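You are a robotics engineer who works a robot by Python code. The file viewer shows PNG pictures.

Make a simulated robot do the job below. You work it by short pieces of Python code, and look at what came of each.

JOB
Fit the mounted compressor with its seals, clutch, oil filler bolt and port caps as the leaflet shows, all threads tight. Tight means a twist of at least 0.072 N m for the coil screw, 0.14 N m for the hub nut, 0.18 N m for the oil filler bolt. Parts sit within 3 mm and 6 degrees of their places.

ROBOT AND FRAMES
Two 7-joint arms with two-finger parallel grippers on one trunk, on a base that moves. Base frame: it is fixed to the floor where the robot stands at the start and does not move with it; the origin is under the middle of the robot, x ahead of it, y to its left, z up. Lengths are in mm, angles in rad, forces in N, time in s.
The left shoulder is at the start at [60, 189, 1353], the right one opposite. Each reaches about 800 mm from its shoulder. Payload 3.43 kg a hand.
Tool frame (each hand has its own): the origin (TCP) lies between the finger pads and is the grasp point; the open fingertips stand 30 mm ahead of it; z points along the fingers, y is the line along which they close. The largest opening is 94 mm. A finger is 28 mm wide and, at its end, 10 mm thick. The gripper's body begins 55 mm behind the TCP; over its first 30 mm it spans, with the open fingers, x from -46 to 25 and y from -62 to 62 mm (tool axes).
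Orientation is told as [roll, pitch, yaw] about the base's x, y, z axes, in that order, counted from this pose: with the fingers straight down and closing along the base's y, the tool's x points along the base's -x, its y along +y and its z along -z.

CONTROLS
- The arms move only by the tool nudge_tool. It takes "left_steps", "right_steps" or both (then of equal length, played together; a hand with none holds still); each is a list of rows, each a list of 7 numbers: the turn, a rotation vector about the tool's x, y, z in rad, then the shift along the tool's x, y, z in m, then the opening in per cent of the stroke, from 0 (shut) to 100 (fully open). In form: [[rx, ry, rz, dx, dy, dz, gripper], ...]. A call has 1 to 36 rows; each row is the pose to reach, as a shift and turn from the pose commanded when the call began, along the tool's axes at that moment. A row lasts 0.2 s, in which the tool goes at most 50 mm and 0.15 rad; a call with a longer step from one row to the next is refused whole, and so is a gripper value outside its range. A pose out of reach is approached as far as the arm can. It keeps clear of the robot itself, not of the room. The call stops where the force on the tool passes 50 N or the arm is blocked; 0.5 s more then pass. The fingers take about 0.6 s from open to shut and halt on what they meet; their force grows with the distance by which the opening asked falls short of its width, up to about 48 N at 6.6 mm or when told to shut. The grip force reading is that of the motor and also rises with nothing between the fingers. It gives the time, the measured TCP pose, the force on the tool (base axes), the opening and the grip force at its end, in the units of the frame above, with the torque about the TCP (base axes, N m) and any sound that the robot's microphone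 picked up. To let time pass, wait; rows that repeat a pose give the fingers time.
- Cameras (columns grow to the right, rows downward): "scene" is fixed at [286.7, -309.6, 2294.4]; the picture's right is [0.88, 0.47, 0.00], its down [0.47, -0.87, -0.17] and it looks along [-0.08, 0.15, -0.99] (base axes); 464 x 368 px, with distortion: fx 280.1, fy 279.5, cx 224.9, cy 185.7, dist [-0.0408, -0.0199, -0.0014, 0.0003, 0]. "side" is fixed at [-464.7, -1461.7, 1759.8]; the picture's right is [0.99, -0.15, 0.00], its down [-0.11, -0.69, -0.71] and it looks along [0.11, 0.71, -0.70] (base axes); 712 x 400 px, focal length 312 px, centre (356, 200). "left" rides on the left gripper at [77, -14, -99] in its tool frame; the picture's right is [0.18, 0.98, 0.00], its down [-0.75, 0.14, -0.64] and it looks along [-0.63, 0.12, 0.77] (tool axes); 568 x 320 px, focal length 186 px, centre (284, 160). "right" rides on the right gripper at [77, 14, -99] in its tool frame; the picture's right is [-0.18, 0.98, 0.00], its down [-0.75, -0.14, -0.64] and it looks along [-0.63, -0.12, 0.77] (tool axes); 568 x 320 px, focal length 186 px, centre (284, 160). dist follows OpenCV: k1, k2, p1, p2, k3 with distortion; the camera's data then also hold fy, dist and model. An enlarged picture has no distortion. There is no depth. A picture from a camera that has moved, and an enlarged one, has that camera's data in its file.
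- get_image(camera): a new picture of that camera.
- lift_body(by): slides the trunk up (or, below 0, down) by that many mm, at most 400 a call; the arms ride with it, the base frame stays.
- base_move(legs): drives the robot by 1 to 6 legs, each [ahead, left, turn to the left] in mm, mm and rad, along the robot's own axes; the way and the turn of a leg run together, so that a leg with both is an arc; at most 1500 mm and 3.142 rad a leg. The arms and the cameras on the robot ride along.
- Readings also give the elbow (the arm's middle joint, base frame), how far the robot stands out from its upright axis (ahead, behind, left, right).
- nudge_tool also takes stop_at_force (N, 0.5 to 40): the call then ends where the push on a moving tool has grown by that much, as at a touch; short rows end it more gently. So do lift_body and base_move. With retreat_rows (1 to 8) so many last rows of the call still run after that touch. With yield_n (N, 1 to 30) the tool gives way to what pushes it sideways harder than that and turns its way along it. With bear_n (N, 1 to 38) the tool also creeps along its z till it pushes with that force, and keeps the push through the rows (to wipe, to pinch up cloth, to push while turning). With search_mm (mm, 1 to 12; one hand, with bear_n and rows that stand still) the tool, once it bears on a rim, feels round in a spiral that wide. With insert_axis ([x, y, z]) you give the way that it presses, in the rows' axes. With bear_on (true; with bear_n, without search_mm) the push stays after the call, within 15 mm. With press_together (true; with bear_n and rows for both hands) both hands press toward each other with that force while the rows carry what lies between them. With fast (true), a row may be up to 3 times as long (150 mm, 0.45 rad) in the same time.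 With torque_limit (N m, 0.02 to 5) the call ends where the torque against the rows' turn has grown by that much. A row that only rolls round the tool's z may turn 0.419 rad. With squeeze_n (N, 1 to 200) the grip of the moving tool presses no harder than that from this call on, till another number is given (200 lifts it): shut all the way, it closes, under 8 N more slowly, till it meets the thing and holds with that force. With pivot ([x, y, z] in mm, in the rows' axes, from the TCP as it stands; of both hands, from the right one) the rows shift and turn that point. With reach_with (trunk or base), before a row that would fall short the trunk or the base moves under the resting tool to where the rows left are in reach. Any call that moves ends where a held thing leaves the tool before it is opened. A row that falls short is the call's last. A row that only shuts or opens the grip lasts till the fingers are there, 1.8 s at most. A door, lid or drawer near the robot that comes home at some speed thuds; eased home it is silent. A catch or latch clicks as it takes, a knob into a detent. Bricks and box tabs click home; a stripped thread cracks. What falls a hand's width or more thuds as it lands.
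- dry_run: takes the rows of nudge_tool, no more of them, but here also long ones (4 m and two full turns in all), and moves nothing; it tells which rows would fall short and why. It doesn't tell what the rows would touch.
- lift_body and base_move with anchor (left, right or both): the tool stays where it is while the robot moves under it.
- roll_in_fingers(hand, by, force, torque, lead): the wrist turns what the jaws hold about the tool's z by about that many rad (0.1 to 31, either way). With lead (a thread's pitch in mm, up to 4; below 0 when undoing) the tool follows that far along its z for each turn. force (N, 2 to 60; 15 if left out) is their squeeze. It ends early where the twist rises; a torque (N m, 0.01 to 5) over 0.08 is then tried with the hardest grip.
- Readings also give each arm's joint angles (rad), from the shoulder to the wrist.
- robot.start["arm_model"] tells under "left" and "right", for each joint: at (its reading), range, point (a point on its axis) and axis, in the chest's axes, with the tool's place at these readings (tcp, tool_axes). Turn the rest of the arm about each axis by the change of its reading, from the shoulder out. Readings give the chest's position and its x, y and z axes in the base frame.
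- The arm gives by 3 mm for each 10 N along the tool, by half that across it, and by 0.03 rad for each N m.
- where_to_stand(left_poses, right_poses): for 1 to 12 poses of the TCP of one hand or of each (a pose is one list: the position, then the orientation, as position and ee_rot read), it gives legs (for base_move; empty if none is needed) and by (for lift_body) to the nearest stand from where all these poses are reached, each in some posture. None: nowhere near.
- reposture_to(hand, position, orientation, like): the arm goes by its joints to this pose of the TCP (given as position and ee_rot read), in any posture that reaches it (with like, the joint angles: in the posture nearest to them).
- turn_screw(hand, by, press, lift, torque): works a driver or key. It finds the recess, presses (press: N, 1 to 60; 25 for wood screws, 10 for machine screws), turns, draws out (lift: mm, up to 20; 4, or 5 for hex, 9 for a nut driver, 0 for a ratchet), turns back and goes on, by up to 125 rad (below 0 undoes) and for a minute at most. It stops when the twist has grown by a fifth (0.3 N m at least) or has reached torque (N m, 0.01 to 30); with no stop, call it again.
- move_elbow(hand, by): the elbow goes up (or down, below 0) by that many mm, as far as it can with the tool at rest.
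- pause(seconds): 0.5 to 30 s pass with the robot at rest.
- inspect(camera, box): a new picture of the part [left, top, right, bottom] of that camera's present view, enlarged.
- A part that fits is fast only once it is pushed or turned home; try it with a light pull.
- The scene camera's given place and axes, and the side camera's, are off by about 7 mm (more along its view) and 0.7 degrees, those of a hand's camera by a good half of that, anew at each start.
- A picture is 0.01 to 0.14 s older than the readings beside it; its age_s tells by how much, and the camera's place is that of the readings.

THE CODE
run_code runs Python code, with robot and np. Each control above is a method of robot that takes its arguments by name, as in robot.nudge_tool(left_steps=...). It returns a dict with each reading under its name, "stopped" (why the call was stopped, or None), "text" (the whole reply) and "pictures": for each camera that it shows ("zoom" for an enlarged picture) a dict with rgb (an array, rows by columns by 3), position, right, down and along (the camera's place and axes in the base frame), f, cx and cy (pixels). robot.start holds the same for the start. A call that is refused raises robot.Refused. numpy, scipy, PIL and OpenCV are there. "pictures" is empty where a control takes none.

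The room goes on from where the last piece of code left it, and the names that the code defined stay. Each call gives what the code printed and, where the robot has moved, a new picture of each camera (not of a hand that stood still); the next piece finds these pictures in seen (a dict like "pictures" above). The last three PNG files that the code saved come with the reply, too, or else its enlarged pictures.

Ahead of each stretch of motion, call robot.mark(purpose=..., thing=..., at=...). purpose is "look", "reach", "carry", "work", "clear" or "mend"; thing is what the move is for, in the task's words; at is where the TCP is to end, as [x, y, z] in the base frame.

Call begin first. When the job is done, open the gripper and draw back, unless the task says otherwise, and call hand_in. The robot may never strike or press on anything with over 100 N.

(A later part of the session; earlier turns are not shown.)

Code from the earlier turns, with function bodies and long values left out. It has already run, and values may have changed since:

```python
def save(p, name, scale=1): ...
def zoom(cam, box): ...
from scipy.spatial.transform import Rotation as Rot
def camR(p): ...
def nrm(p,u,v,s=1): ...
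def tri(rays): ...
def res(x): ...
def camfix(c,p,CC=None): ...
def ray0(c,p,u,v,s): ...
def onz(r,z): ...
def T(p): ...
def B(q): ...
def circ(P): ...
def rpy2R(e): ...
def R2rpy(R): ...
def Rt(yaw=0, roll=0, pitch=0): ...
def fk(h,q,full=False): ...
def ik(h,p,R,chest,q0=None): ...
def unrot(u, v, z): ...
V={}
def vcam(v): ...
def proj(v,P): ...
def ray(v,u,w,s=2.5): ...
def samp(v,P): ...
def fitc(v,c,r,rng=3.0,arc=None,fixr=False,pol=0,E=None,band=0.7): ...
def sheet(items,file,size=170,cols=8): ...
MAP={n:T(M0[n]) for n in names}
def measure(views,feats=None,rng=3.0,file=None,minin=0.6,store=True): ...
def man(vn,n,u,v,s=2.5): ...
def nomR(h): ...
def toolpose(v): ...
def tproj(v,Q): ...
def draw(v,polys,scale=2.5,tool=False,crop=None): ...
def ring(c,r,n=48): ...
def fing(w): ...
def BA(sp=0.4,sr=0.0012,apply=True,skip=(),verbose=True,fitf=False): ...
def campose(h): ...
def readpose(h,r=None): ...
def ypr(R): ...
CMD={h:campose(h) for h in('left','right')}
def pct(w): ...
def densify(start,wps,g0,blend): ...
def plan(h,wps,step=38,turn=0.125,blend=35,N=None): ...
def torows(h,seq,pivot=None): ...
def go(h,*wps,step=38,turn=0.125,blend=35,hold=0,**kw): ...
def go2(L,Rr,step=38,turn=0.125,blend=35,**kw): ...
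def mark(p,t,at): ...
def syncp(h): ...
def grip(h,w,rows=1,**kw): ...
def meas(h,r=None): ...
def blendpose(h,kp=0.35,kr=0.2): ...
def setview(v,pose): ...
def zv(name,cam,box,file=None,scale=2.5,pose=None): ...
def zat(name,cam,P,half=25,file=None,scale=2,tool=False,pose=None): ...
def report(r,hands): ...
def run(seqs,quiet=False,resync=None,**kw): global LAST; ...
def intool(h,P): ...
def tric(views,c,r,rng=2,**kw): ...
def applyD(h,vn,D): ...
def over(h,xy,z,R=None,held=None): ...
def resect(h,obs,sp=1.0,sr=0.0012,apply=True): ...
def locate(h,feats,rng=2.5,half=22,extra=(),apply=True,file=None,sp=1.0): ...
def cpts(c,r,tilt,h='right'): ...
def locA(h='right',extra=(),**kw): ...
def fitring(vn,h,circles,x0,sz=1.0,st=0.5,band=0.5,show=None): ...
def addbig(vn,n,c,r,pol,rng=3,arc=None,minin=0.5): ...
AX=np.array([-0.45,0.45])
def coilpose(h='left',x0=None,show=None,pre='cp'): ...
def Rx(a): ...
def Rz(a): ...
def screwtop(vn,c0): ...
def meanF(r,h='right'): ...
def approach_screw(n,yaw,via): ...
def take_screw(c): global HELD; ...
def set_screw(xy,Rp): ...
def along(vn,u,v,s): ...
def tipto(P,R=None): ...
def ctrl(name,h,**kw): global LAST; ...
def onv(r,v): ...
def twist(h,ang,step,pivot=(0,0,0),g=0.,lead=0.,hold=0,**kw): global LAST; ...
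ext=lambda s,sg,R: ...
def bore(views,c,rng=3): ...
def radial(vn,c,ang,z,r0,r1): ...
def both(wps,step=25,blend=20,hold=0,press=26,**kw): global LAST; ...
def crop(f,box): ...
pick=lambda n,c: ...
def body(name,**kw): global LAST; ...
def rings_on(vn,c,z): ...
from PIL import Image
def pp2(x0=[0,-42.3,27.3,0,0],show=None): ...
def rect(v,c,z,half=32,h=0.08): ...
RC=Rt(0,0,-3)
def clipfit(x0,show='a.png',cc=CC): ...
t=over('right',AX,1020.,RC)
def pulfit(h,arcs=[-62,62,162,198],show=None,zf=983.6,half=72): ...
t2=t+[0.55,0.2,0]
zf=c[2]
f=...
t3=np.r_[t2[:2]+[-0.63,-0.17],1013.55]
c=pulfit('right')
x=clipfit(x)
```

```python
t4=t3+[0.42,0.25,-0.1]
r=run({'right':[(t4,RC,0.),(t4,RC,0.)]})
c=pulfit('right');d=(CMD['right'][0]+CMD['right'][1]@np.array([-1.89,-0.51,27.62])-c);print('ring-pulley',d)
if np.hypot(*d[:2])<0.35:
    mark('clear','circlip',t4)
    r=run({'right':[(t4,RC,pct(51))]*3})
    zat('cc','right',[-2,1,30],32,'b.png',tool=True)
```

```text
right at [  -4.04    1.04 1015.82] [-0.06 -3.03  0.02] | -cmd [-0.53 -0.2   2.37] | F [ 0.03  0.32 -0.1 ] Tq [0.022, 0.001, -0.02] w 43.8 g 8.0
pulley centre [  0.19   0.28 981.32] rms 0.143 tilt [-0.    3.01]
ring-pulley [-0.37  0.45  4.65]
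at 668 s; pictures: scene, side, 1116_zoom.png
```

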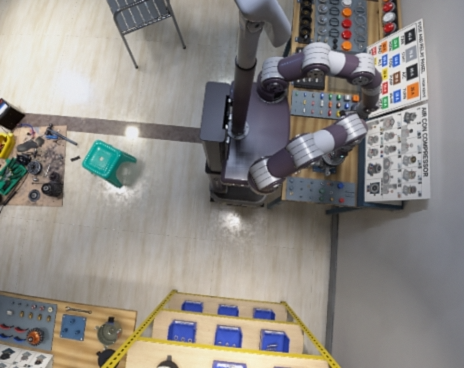

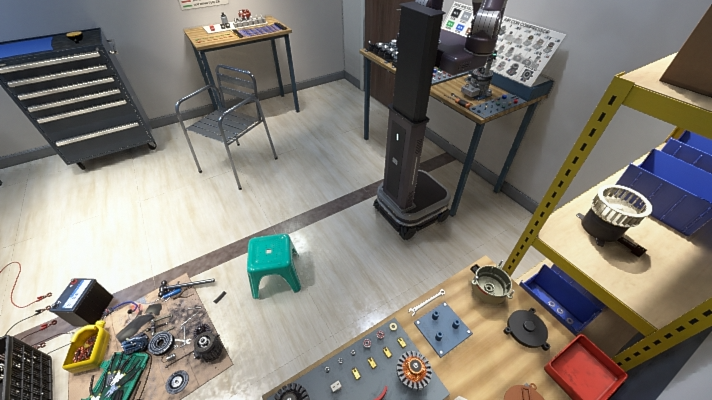

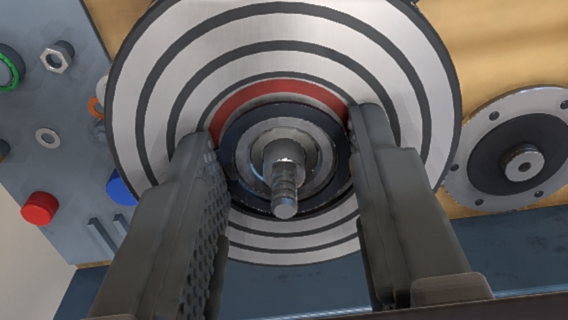

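```python
t5=t4+[0.25,-0.3,-0.3]
r=run({'right':[(t5,RC,0.),(t5,RC,0.)]},quiet=True)
c=pulfit('right');d=(CMD['right'][0]+CMD['right'][1]@np.array([-1.89,-0.51,27.62])-c);print('ring-pulley',d)
mark('clear','circlip',t5)
r=run({'right':[(t5,RC,pct(51))]*3})
zat('cc','right',[-2,1,30],32,'b.png',tool=True)
```

```text
pulley centre [ -0.5    0.09 981.3 ] rms 0.143 tilt [-0.01  3.01]
ring-pulley [0.57 0.34 4.36]
right at [  -4.25    0.91 1015.76] [-0.08 -2.93 -0.  ] | -cmd [-0.99 -0.03  2.61] | F [ 0.59 -0.14  0.2 ] Tq [0.026, 0.011, -0.01] w 50.9 g 0.1
at 669 s; pictures: scene, right, side, b.png
```

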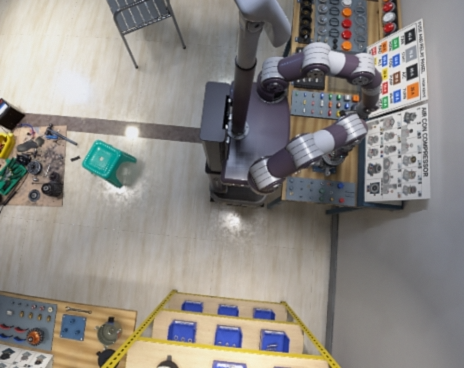

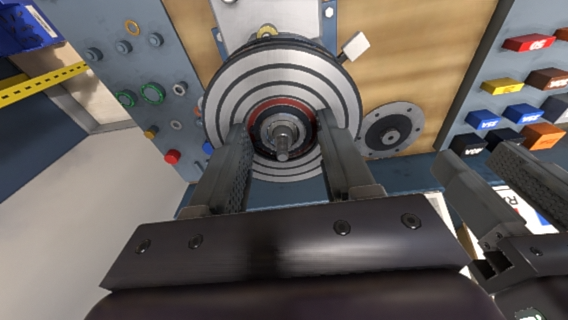

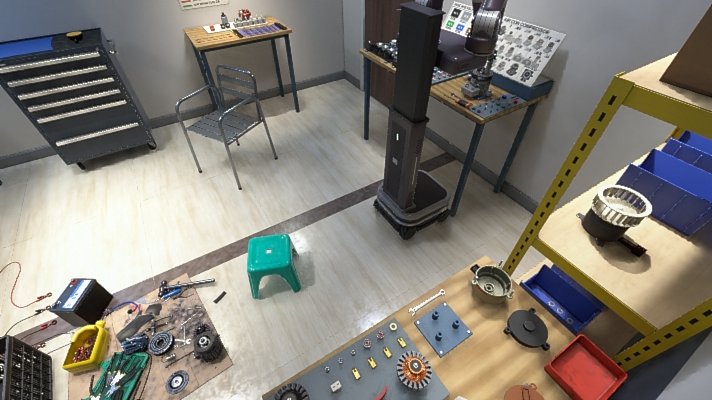

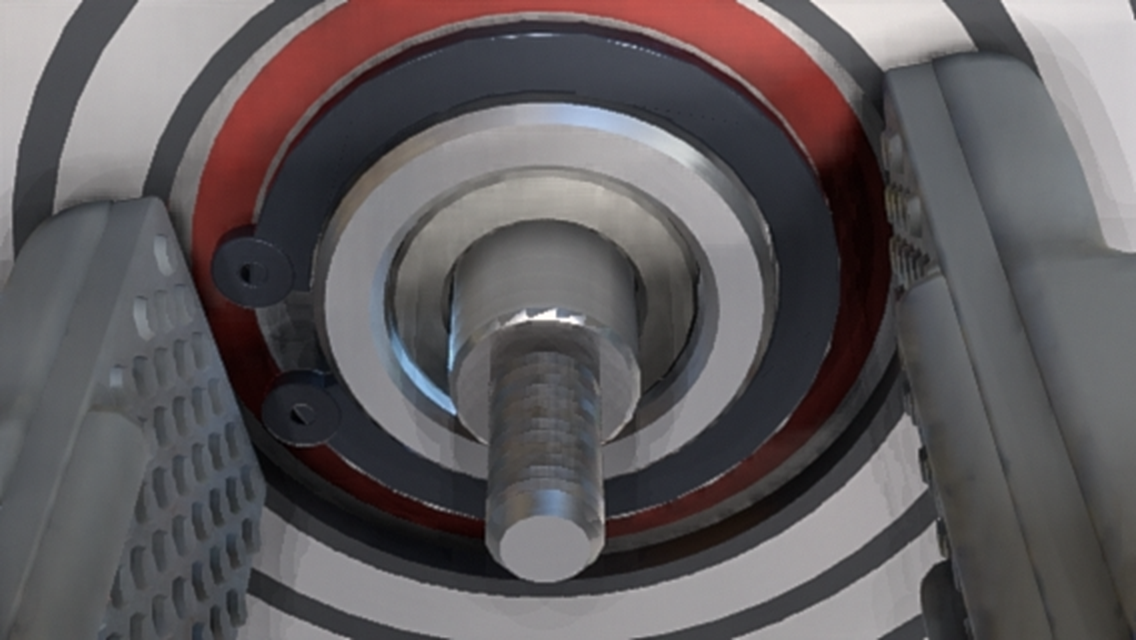

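```python
c=pulfit('right')
def clipseat(c,show='a.png'):
    zat('cc','right',c,32,'b.png')
    for dz in [0.5,-1.3]:
        x0=intool('right',c+[0,0,dz]);R=CMD['right'][1];rv=Rot.from_matrix(R.T@Rt(ypr(R)[2])).as_rotvec()
        xx=fitring('cc','right',[(22.3,0,[90,168,195,240],1),(22.3,2.1,[-50,50],1)],np.r_[x0,rv[:2]],sz=3,st=[.1,.1],band=0.9,show=show)
        print('clip-pulley',CMD['right'][0]+R@xx[:3]-c,'tilt',np.degrees(xx[3:]-rv[:2]))
clipseat(c)
for dz in [-1.3,0,1]:
    a=onz(ray('cc',*(np.array([253,272.])),2),c[2]+dz)
    print(dz,a-c)
```

```text
pulley centre [  0.18   0.   981.24] rms 0.139 tilt [-0.01  3.01]
ring in tool [-1.12 -0.65 31.4 ] tilt [-0.19  3.06] rms 0.1
clip-pulley [-0.68  0.28  0.61] tilt [-0.19  0.06]
ring in tool [-1.13 -0.64 31.42] tilt [-0.18  3.05] rms 0.113
clip-pulley [-0.66  0.29  0.58] tilt [-0.18  0.05]
-1.3 [ -8.  -22.8  -1.3]
0 [ -8.8  -22.38   0.  ]
1 [ -9.42 -22.07   1.  ]
at 669 s; pictures: b.png, a.png
```

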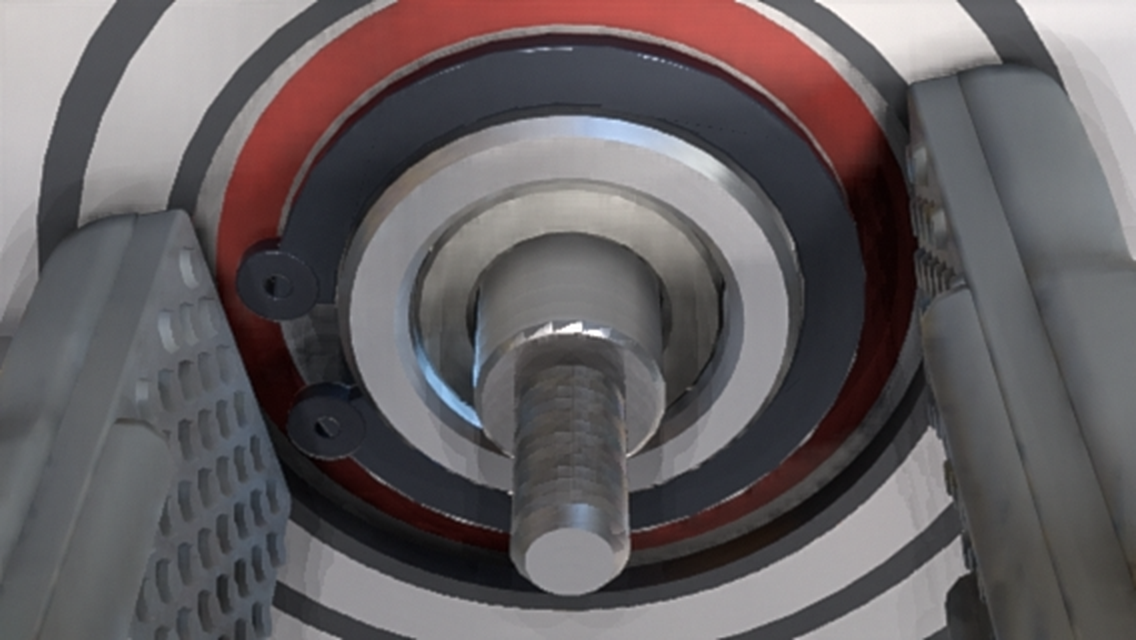

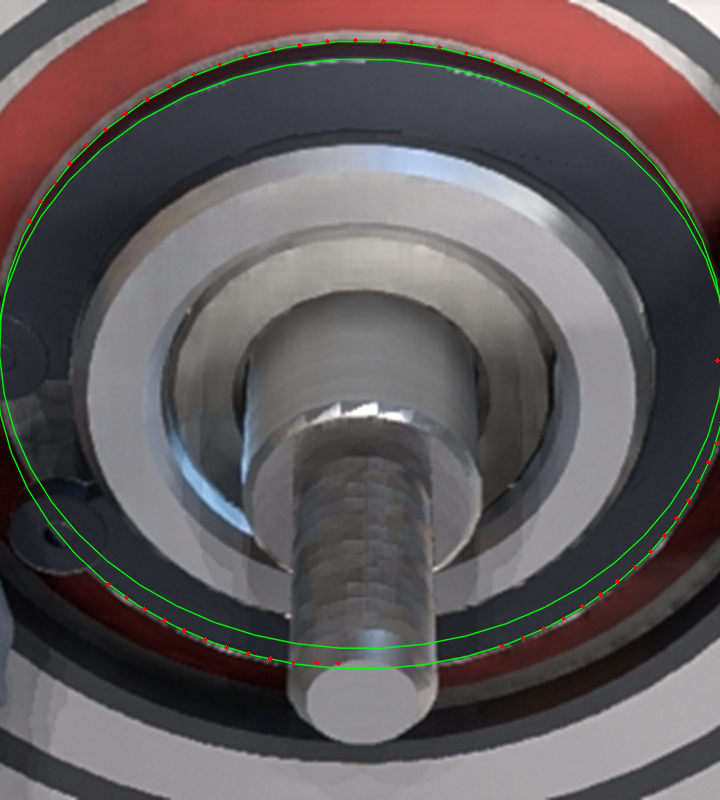

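```python
R20=Rt(0,0,-18);cor=np.array([14,0,30.5])
def atc(z,R=R20,xy=(0.3,0.2)): return np.r_[xy,z]-R@cor
mark('work','circlip',atc(980))
r=go('right',(t5+[1,0,5],Rt(0,0,-6),pct(46)),(atc(986),R20,pct(38.5)),step=10,turn=0.1,blend=3)
c=pulfit('right',show='a.png')
zat('cc','right',c,32,'b.png')
```

```text
right at [   4.     -0.51 1020.54] [ -0.16 -18.06   0.02] | -cmd [-0.19 -0.71  1.2 ] | F [-0.12 -0.28 -0.1 ] Tq [0.025, -0.043, 0.0] w 39.1 g 0.0
pulley centre [  0.15   0.48 982.11] rms 0.157 tilt [-0.   18.01]
at 671 s; pictures: scene, right, side, a.png, b.png
```

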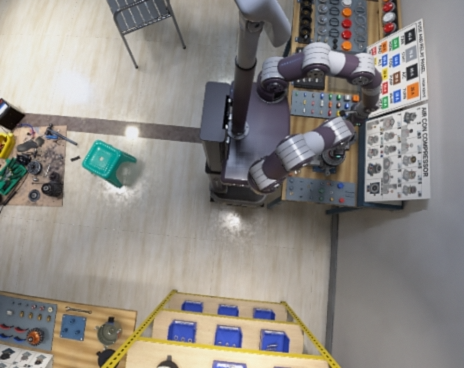

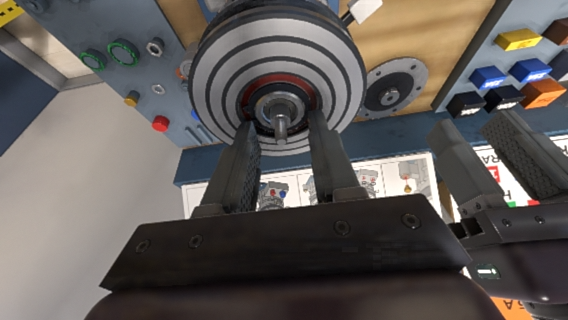

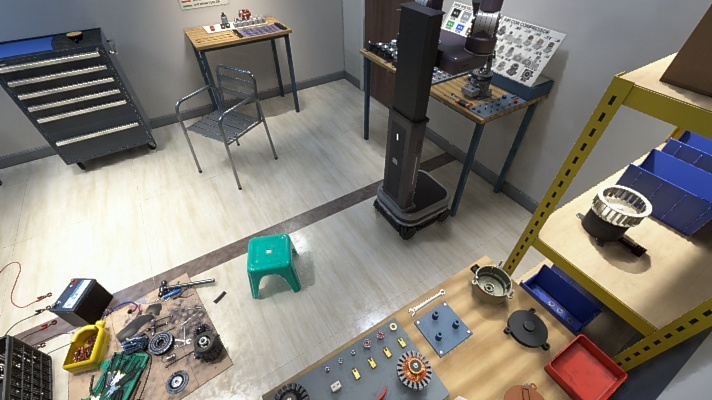

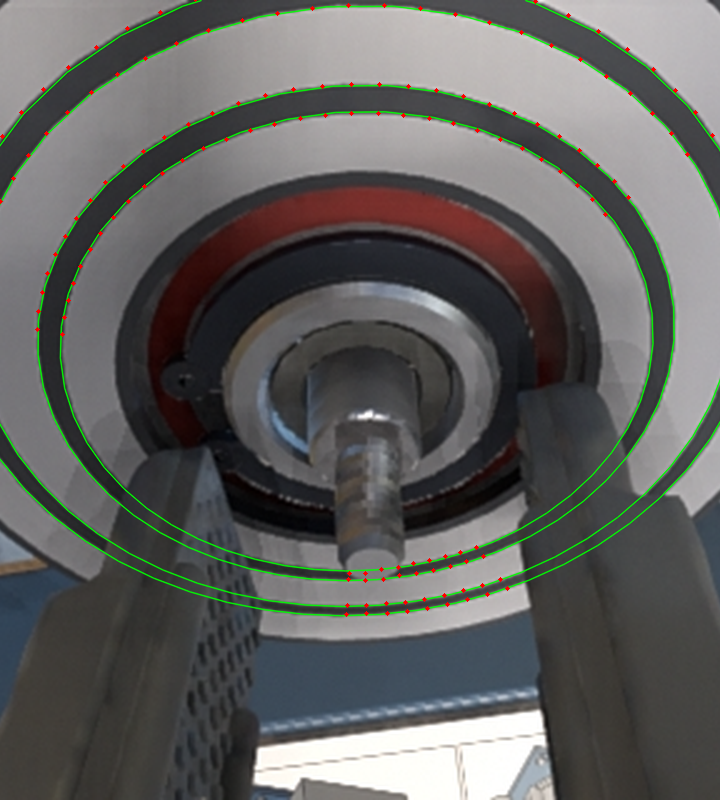

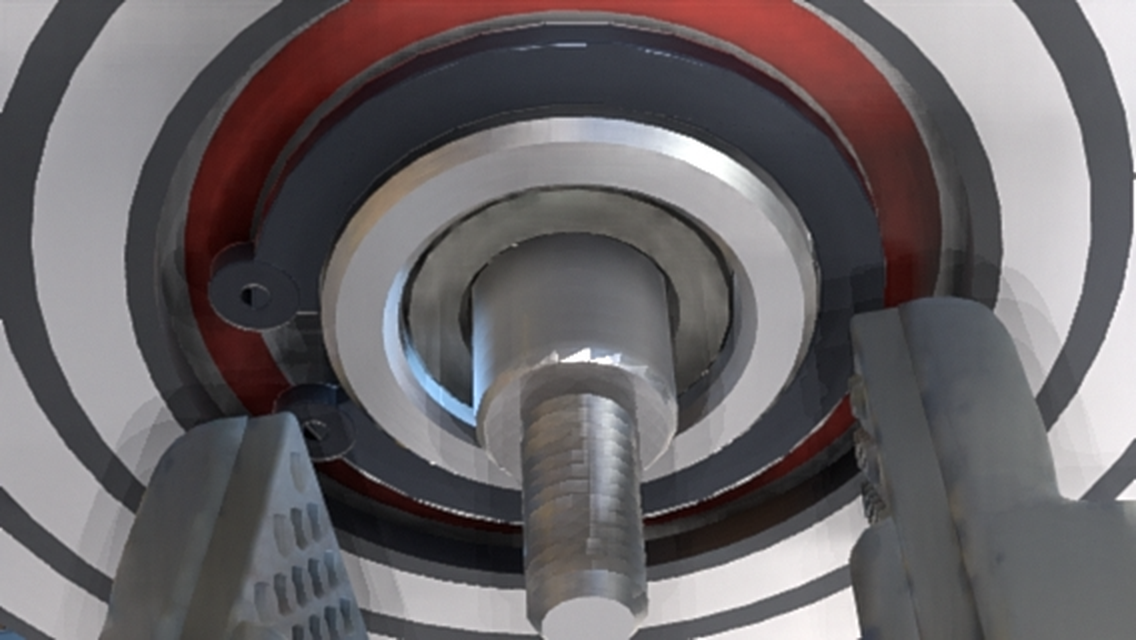

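```python
R32=Rt(-32,0,-18);xy=(0.15,0.45)
seq=[(atc(986-1.5*k/5,Rt(-32*k/5,0,-18),xy),Rt(-32*k/5,0,-18),pct(38.5)) for k in range(1,6)]
r=run({'right':seq+[seq[-1]]})
c=pulfit('right')
zat('cc','right',c,32,'b.png')
```

```text
right at [   3.62   -2.22 1020.06] [ -0.16 -17.78 -31.77] | -cmd [ 0.17 -0.61  2.22] | F [ 0.37 -0.92 -0.7 ] Tq [0.017, 0.015, 0.0] w 39.1 g 0.0
pulley centre [ -0.33   0.91 982.31] rms 0.16 tilt [-0.   17.99]
at 673 s; pictures: scene, right, side, b.png
```

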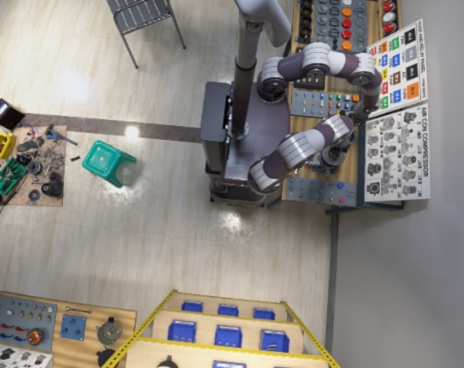

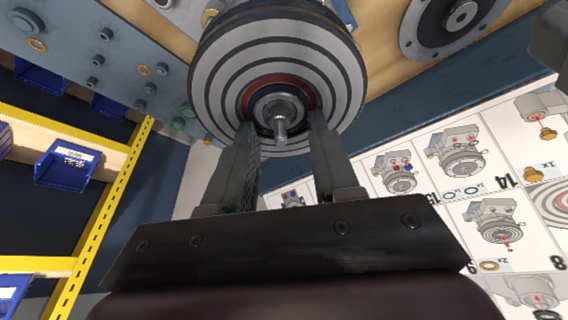

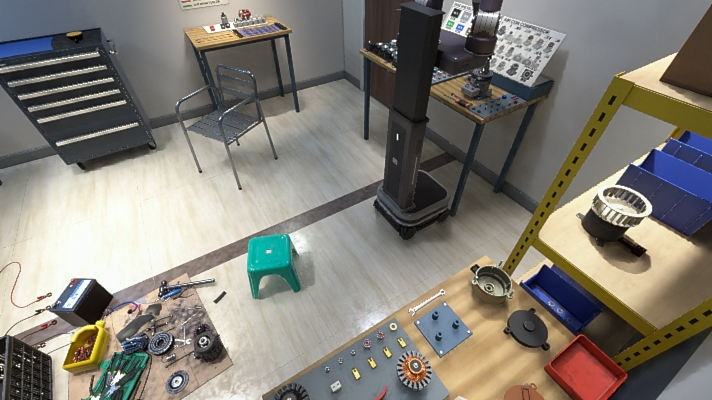

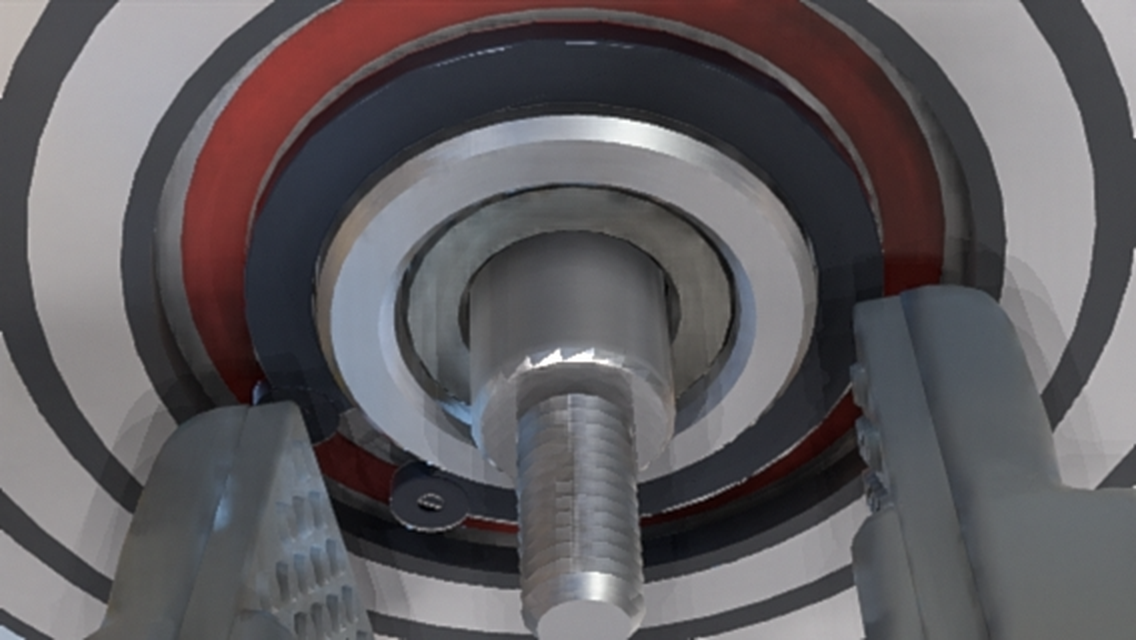

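```python
A0=V['cc']
xy=(-0.5,1.0)
r=run({'right':[(atc(z,R32,xy),R32,pct(38.5)) for z in np.arange(983.7,970,-0.9)]},stop_at_force=20)
print(r['text'][-300:])
c=pulfit('right')
zat('cc','right',c,32,'b.png')
print('corner',CMD['right'][0]+CMD['right'][1]@cor-c, meanF(robot.pause(seconds=0.5)))
```

```text
right at [   3.83   -1.68 1016.68] [ -0.02 -17.86 -31.92] | -cmd [ 1.03 -0.62 13.14] | F [ 2.43 -0.92  1.4 ] Tq [0.053, -0.131, -0.04] w 39.1 g 0.5
NOTE stopped in row 13 (right hand): the force on the tool changed by as much as was asked; the commanded pose now lies on the row's line, as far along as the tool got ['heard: snap', "stopped in row 13 (right hand): the force on the tool changed by as much as was asked; the commanded pose now lies on the row's line, as far along as the tool got"]
chest position: [188.5, 79.0, 1346.5]
chest axes: [[0.9225, 0.386, -0.002], [-0.386, 0.9225, -0.0005], [0.0016, 0.0012, 1.0]]
heard: snap
stopped in row 13 (right hand): the force on the tool changed by as much as was asked; the commanded pose now lies on the row's line, as far along as the tool got
pulley centre [ -0.51  -0.81 983.11] rms 0.166 tilt [-0.02 17.87]
corner [0.97 1.21 0.24] [ 1.7  -0.41  2.39]
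at 677 s; pictures: scene, side, b.png
```

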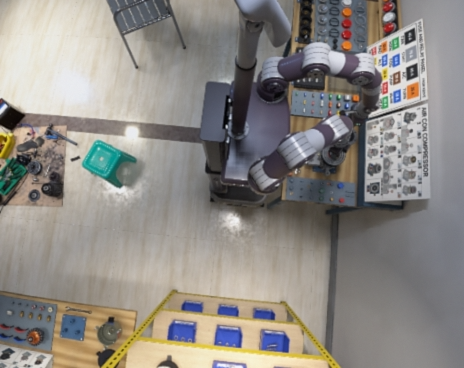

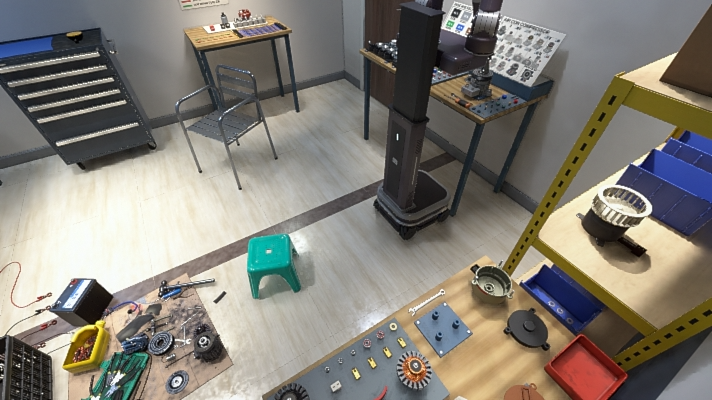

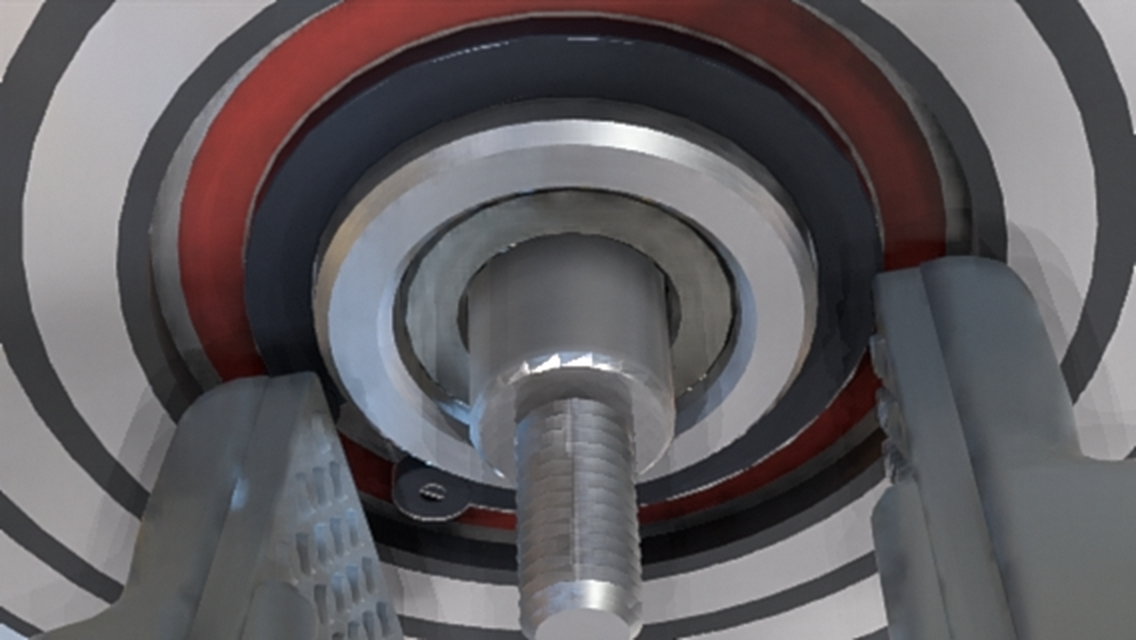

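```python
p0=CMD['right'][0].copy()
mark('clear','circlip',p0+[0,0,30])
s=plan('right',[(p0+[0,0,34],Rt(-28,0,-14),pct(36)),([-70,-70,1045],Rt(-10,0,-3),pct(26)),([-95,-140,985],Rt(0),pct(21)),([-92,-149.5,918],Rt(0),pct(21))],blend=25)
run({'right':s[:2]},quiet=True) if False else None
mark('reach','shim',[-92,-149.5,918])
r=run({'right':s})
locate('right',['cu','wash','oil','shim2','shim1'],file='c.png')
zat('s2','right',MAP['shim2'],45,'a.png')
Image.fromarray(rect('s2',MAP['shim2'],856,half=40,h=0.1)).save('b.png')
```

```text
right at [ -91.51 -149.71  918.41] [ 0.  -0.2  0. ] | -cmd [ 0.49 -0.21  0.41] | F [-0.34 -0.29  0.6 ] Tq [-0.025, -0.033, 0.01] w 22.0 g 0.0
['_shim2', '_shim1'] resect [ 0.63  0.37 -0.76] [ 0.01 -0.01 -0.04] n 2 res 0.4 -> [ -91.37 -149.13  917.24]
at 680 s; pictures: scene, right, side, c.png, a.png, b.png
```

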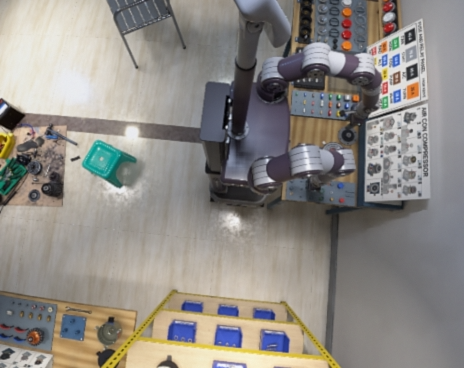

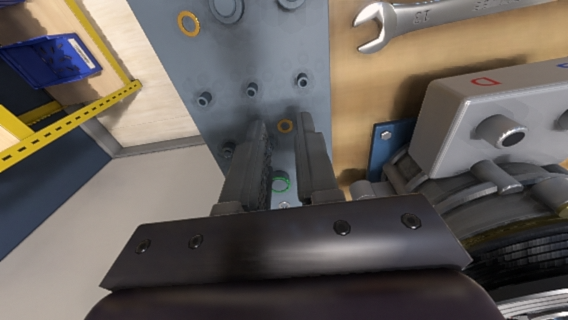

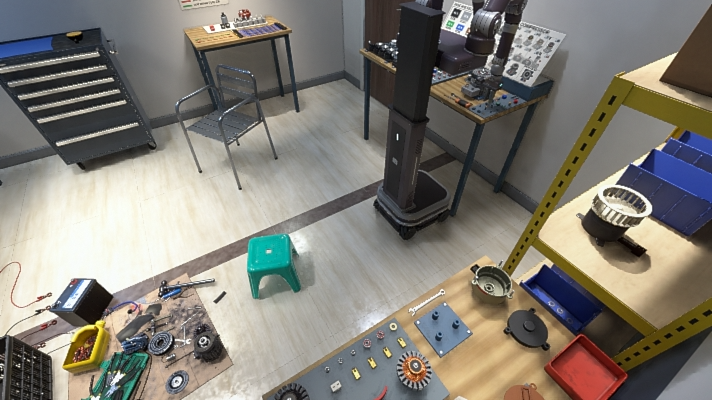

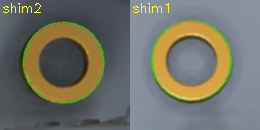

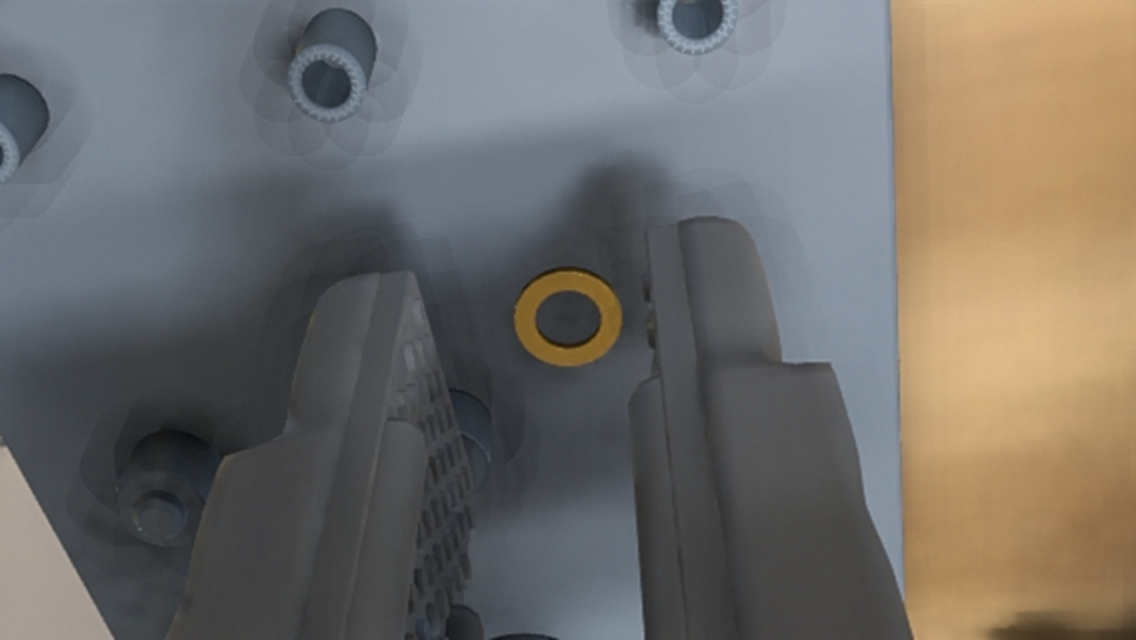

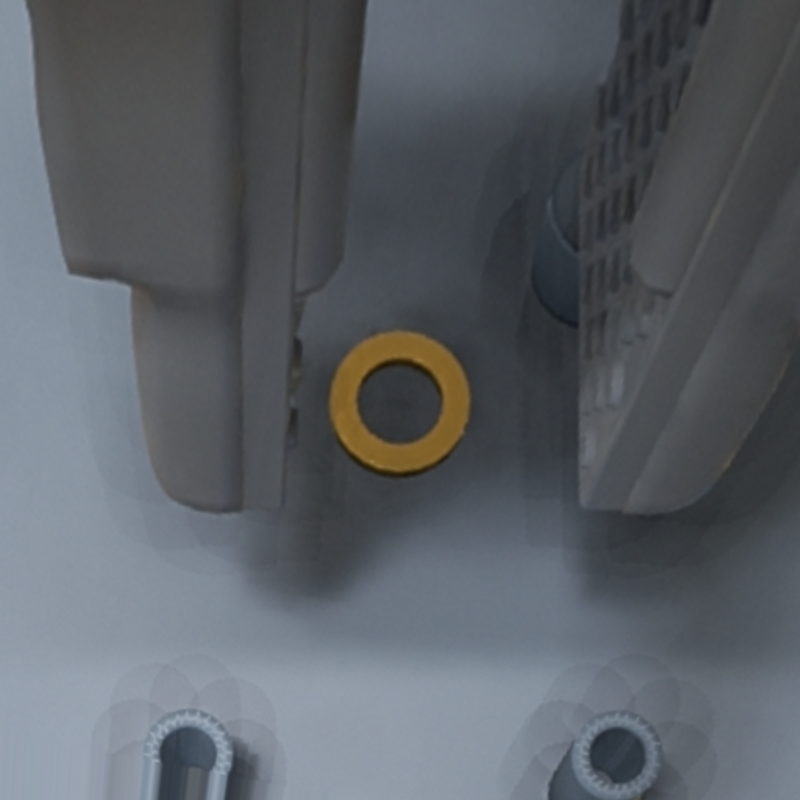

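```python
def ringfit(h,c_tool,ro,ri,th=1.0,show=None,pol=(0,0),half=27,sz=0.7):
    zat('rg',h,c_tool,half,'b.png',tool=True)
    cc=[(ri,0,[-80,80],pol[1]),(ro,0,[115,245],pol[0])]
    return fitring('rg',h,cc,np.r_[c_tool,0,0],sz=sz,st=[.03,.03],band=0.7,show=show)
Rs=Rt(0,0,0.4)
ps=np.array([-86.6,-149.76,885.6])
mark('reach','shim',ps)
r=go('right',(ps+[0,0,14],Rs,pct(20)),(ps+[0,0,3],Rs,pct(20)),step=14,blend=3)
r=run({'right':[(ps+[0,0,d],Rs,pct(20)) for d in np.arange(2.2,-3,-0.7)]},stop_at_force=3)
print(meanF(robot.pause(seconds=0.5)))
zat('rg','right',MAP['shim2'],27,'b.png')
f=fitc('rg',MAP['shim2'],7,2.5,arc=[-70,70]);print(f['c'],f['r'],intool('right',f['c']))
```

```text
right at [ -88.08 -149.41  889.8 ] [-0.1   0.37 -0.07] | -cmd [-1.48  0.35  1.2 ] | F [0.38 0.38 0.6 ] Tq [0.018, -0.008, -0.01] w 20.2 g 0.0
right at [ -88.36 -150.17  885.89] [-0.08  0.31 -0.05] | -cmd [-1.76 -0.41  2.99] | F [ 0.03 -0.45  0.3 ] Tq [0.0, 0.0, -0.01] w 20.2 g 0.0
NOTE stopped in row 6 (right hand): the force on the tool changed by as much as was asked; the commanded pose now lies on the row's line, as far along as the tool got ["stopped in row 6 (right hand): the force on the tool changed by as much as was asked; the commanded pose now lies on the row's line, as far along as the tool got"]
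[-0.13 -0.13  0.18]
[ -79.35 -150.44  855.87] 6.9379044357302995 [-9.17 -0.22 29.97]
at 683 s; pictures: scene, right, side, b.png
```

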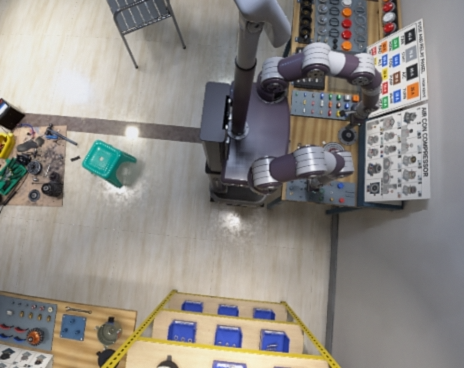

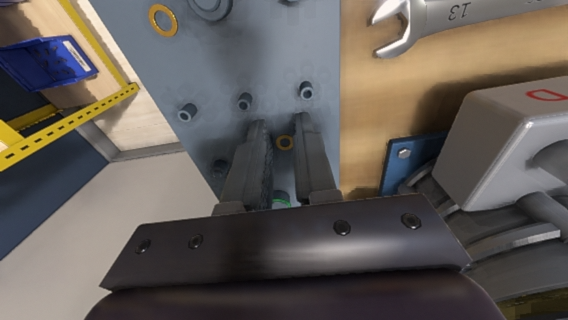

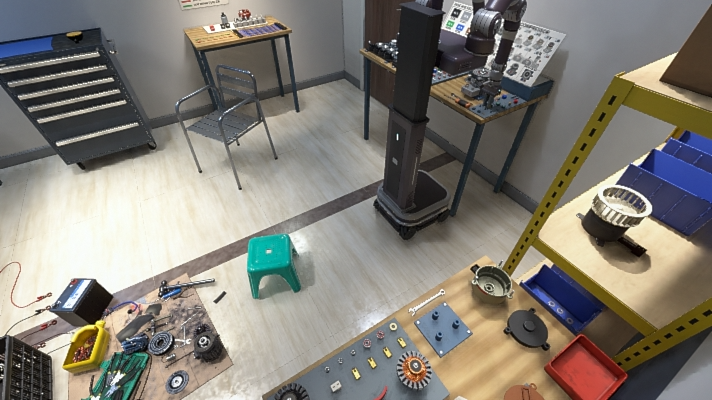

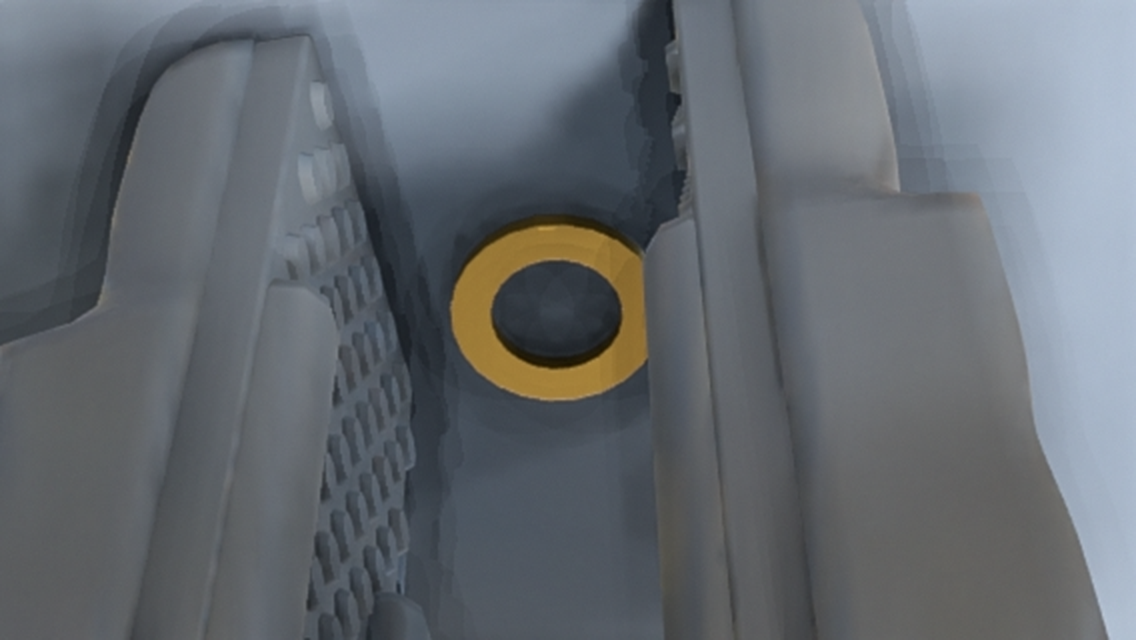

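```python
p1=CMD['right'][0]+[1.0,-0.2,-0.6];Rs1=CMD['right'][1]
r=run({'right':[(p1,Rs1,pct(20))]+[(p1,Rs1,0.)]*4},squeeze_n=12)
x=ringfit('right',[-8.2,-0.2,29.8],7,4.2,show='a.png')
```

```text
right at [ -86.6  -150.47  886.67] [-0.08  0.34  0.  ] | -cmd [ 0.75 -0.11  1.38] | F [ 0.11 -0.26  2.2 ] Tq [0.003, -0.045, 0.0] w 12.2 g 15.0
ring in tool [-7.43 -0.31 29.77] tilt [-0.09 -3.1 ] rms 0.22
at 685 s; pictures: scene, right, side, b.png, a.png
```

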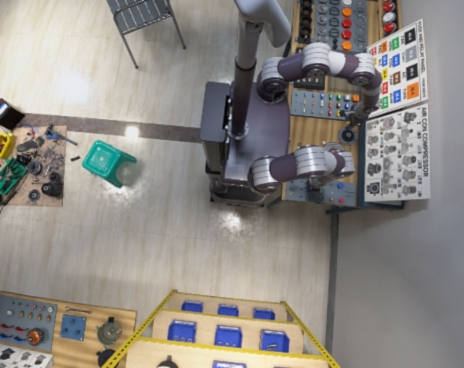

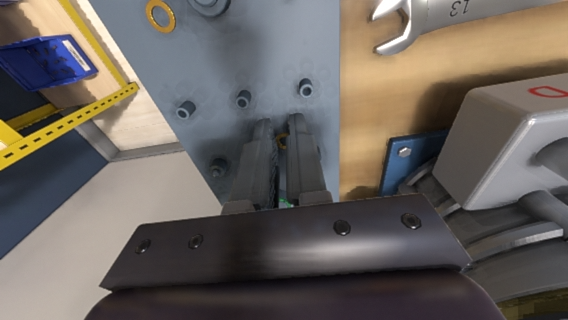

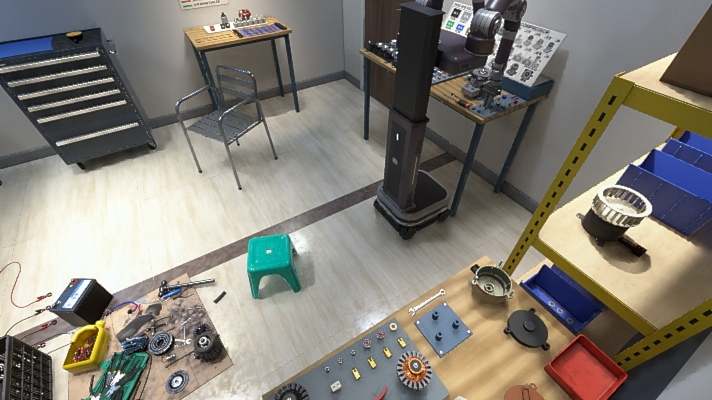

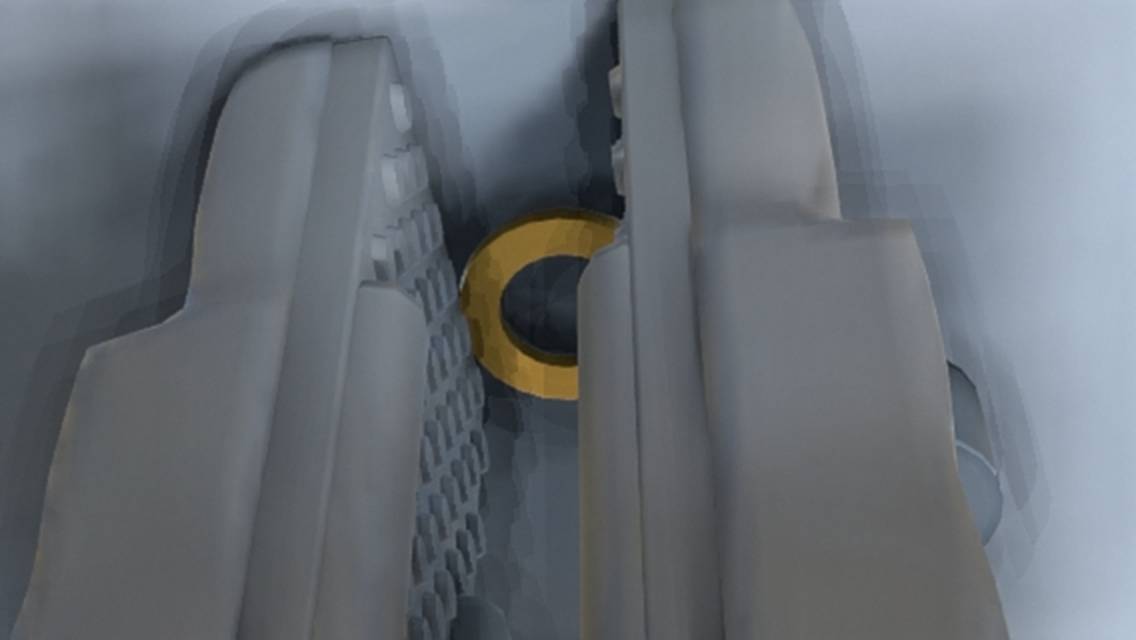

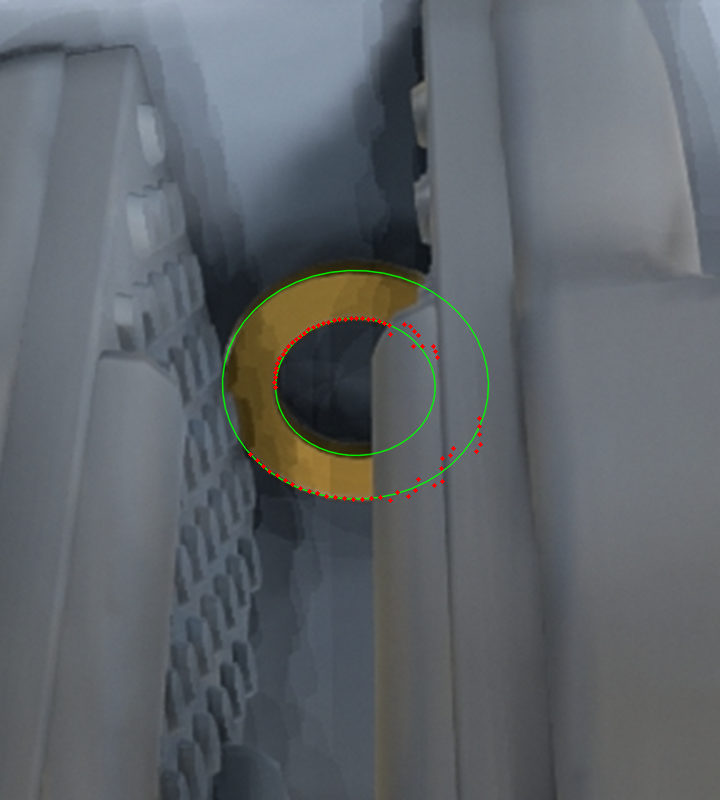

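```python
HELD=np.array([-7.45,-0.3,29.8])
CMD['right']=(p1+[0.4,0,0.5],Rs1)
t=over('right',AX,1044.,Rs);print(t)
mark('carry','shim',t)
r=go('right',(p1+[0,0,30],Rs,0.),([-70,-105,1020],Rs,0.),(np.r_[t[:2]+[-8,-12],1052],Rs,0.),(t,Rs,0.),step=34,blend=20)
def rf2(h,x0,ro,ri,show='a.png',ai=[-88,10],ao=[185,245],sz=0.5):
    zat('rg',h,x0[:3],27,'b.png',tool=True)
    return fitring('rg',h,[(ri,0,ai,0),(ro,0,ao,0)],x0,sz=sz,st=[.03,.03],band=0.6,show=show)
x=rf2('right',np.r_[HELD,0,0],7,4.2)
c=pulfit('right',show='c.png')
print('shim-axis',CMD['right'][0]+CMD['right'][1]@x[:3]-c)
```

```text
[  -7.69    0.75 1044.  ]
right at [  -9.17    0.92 1042.95] [-0.12  0.43  0.  ] | -cmd [-1.47  0.17 -1.05] | F [ 0.09 -0.8   0.  ] Tq [0.005, -0.013, -0.01] w 12.2 g 14.7
ring in tool [-7.46 -0.25 29.8 ] tilt [-0.03 -3.49] rms 0.103
pulley centre [ -0.08  -0.03 984.48] rms 0.159 tilt [ 0.  -0.4]
shim-axis [-0.35  0.53 29.67]
at 688 s; pictures: scene, right, side, b.png, a.png, c.png
```

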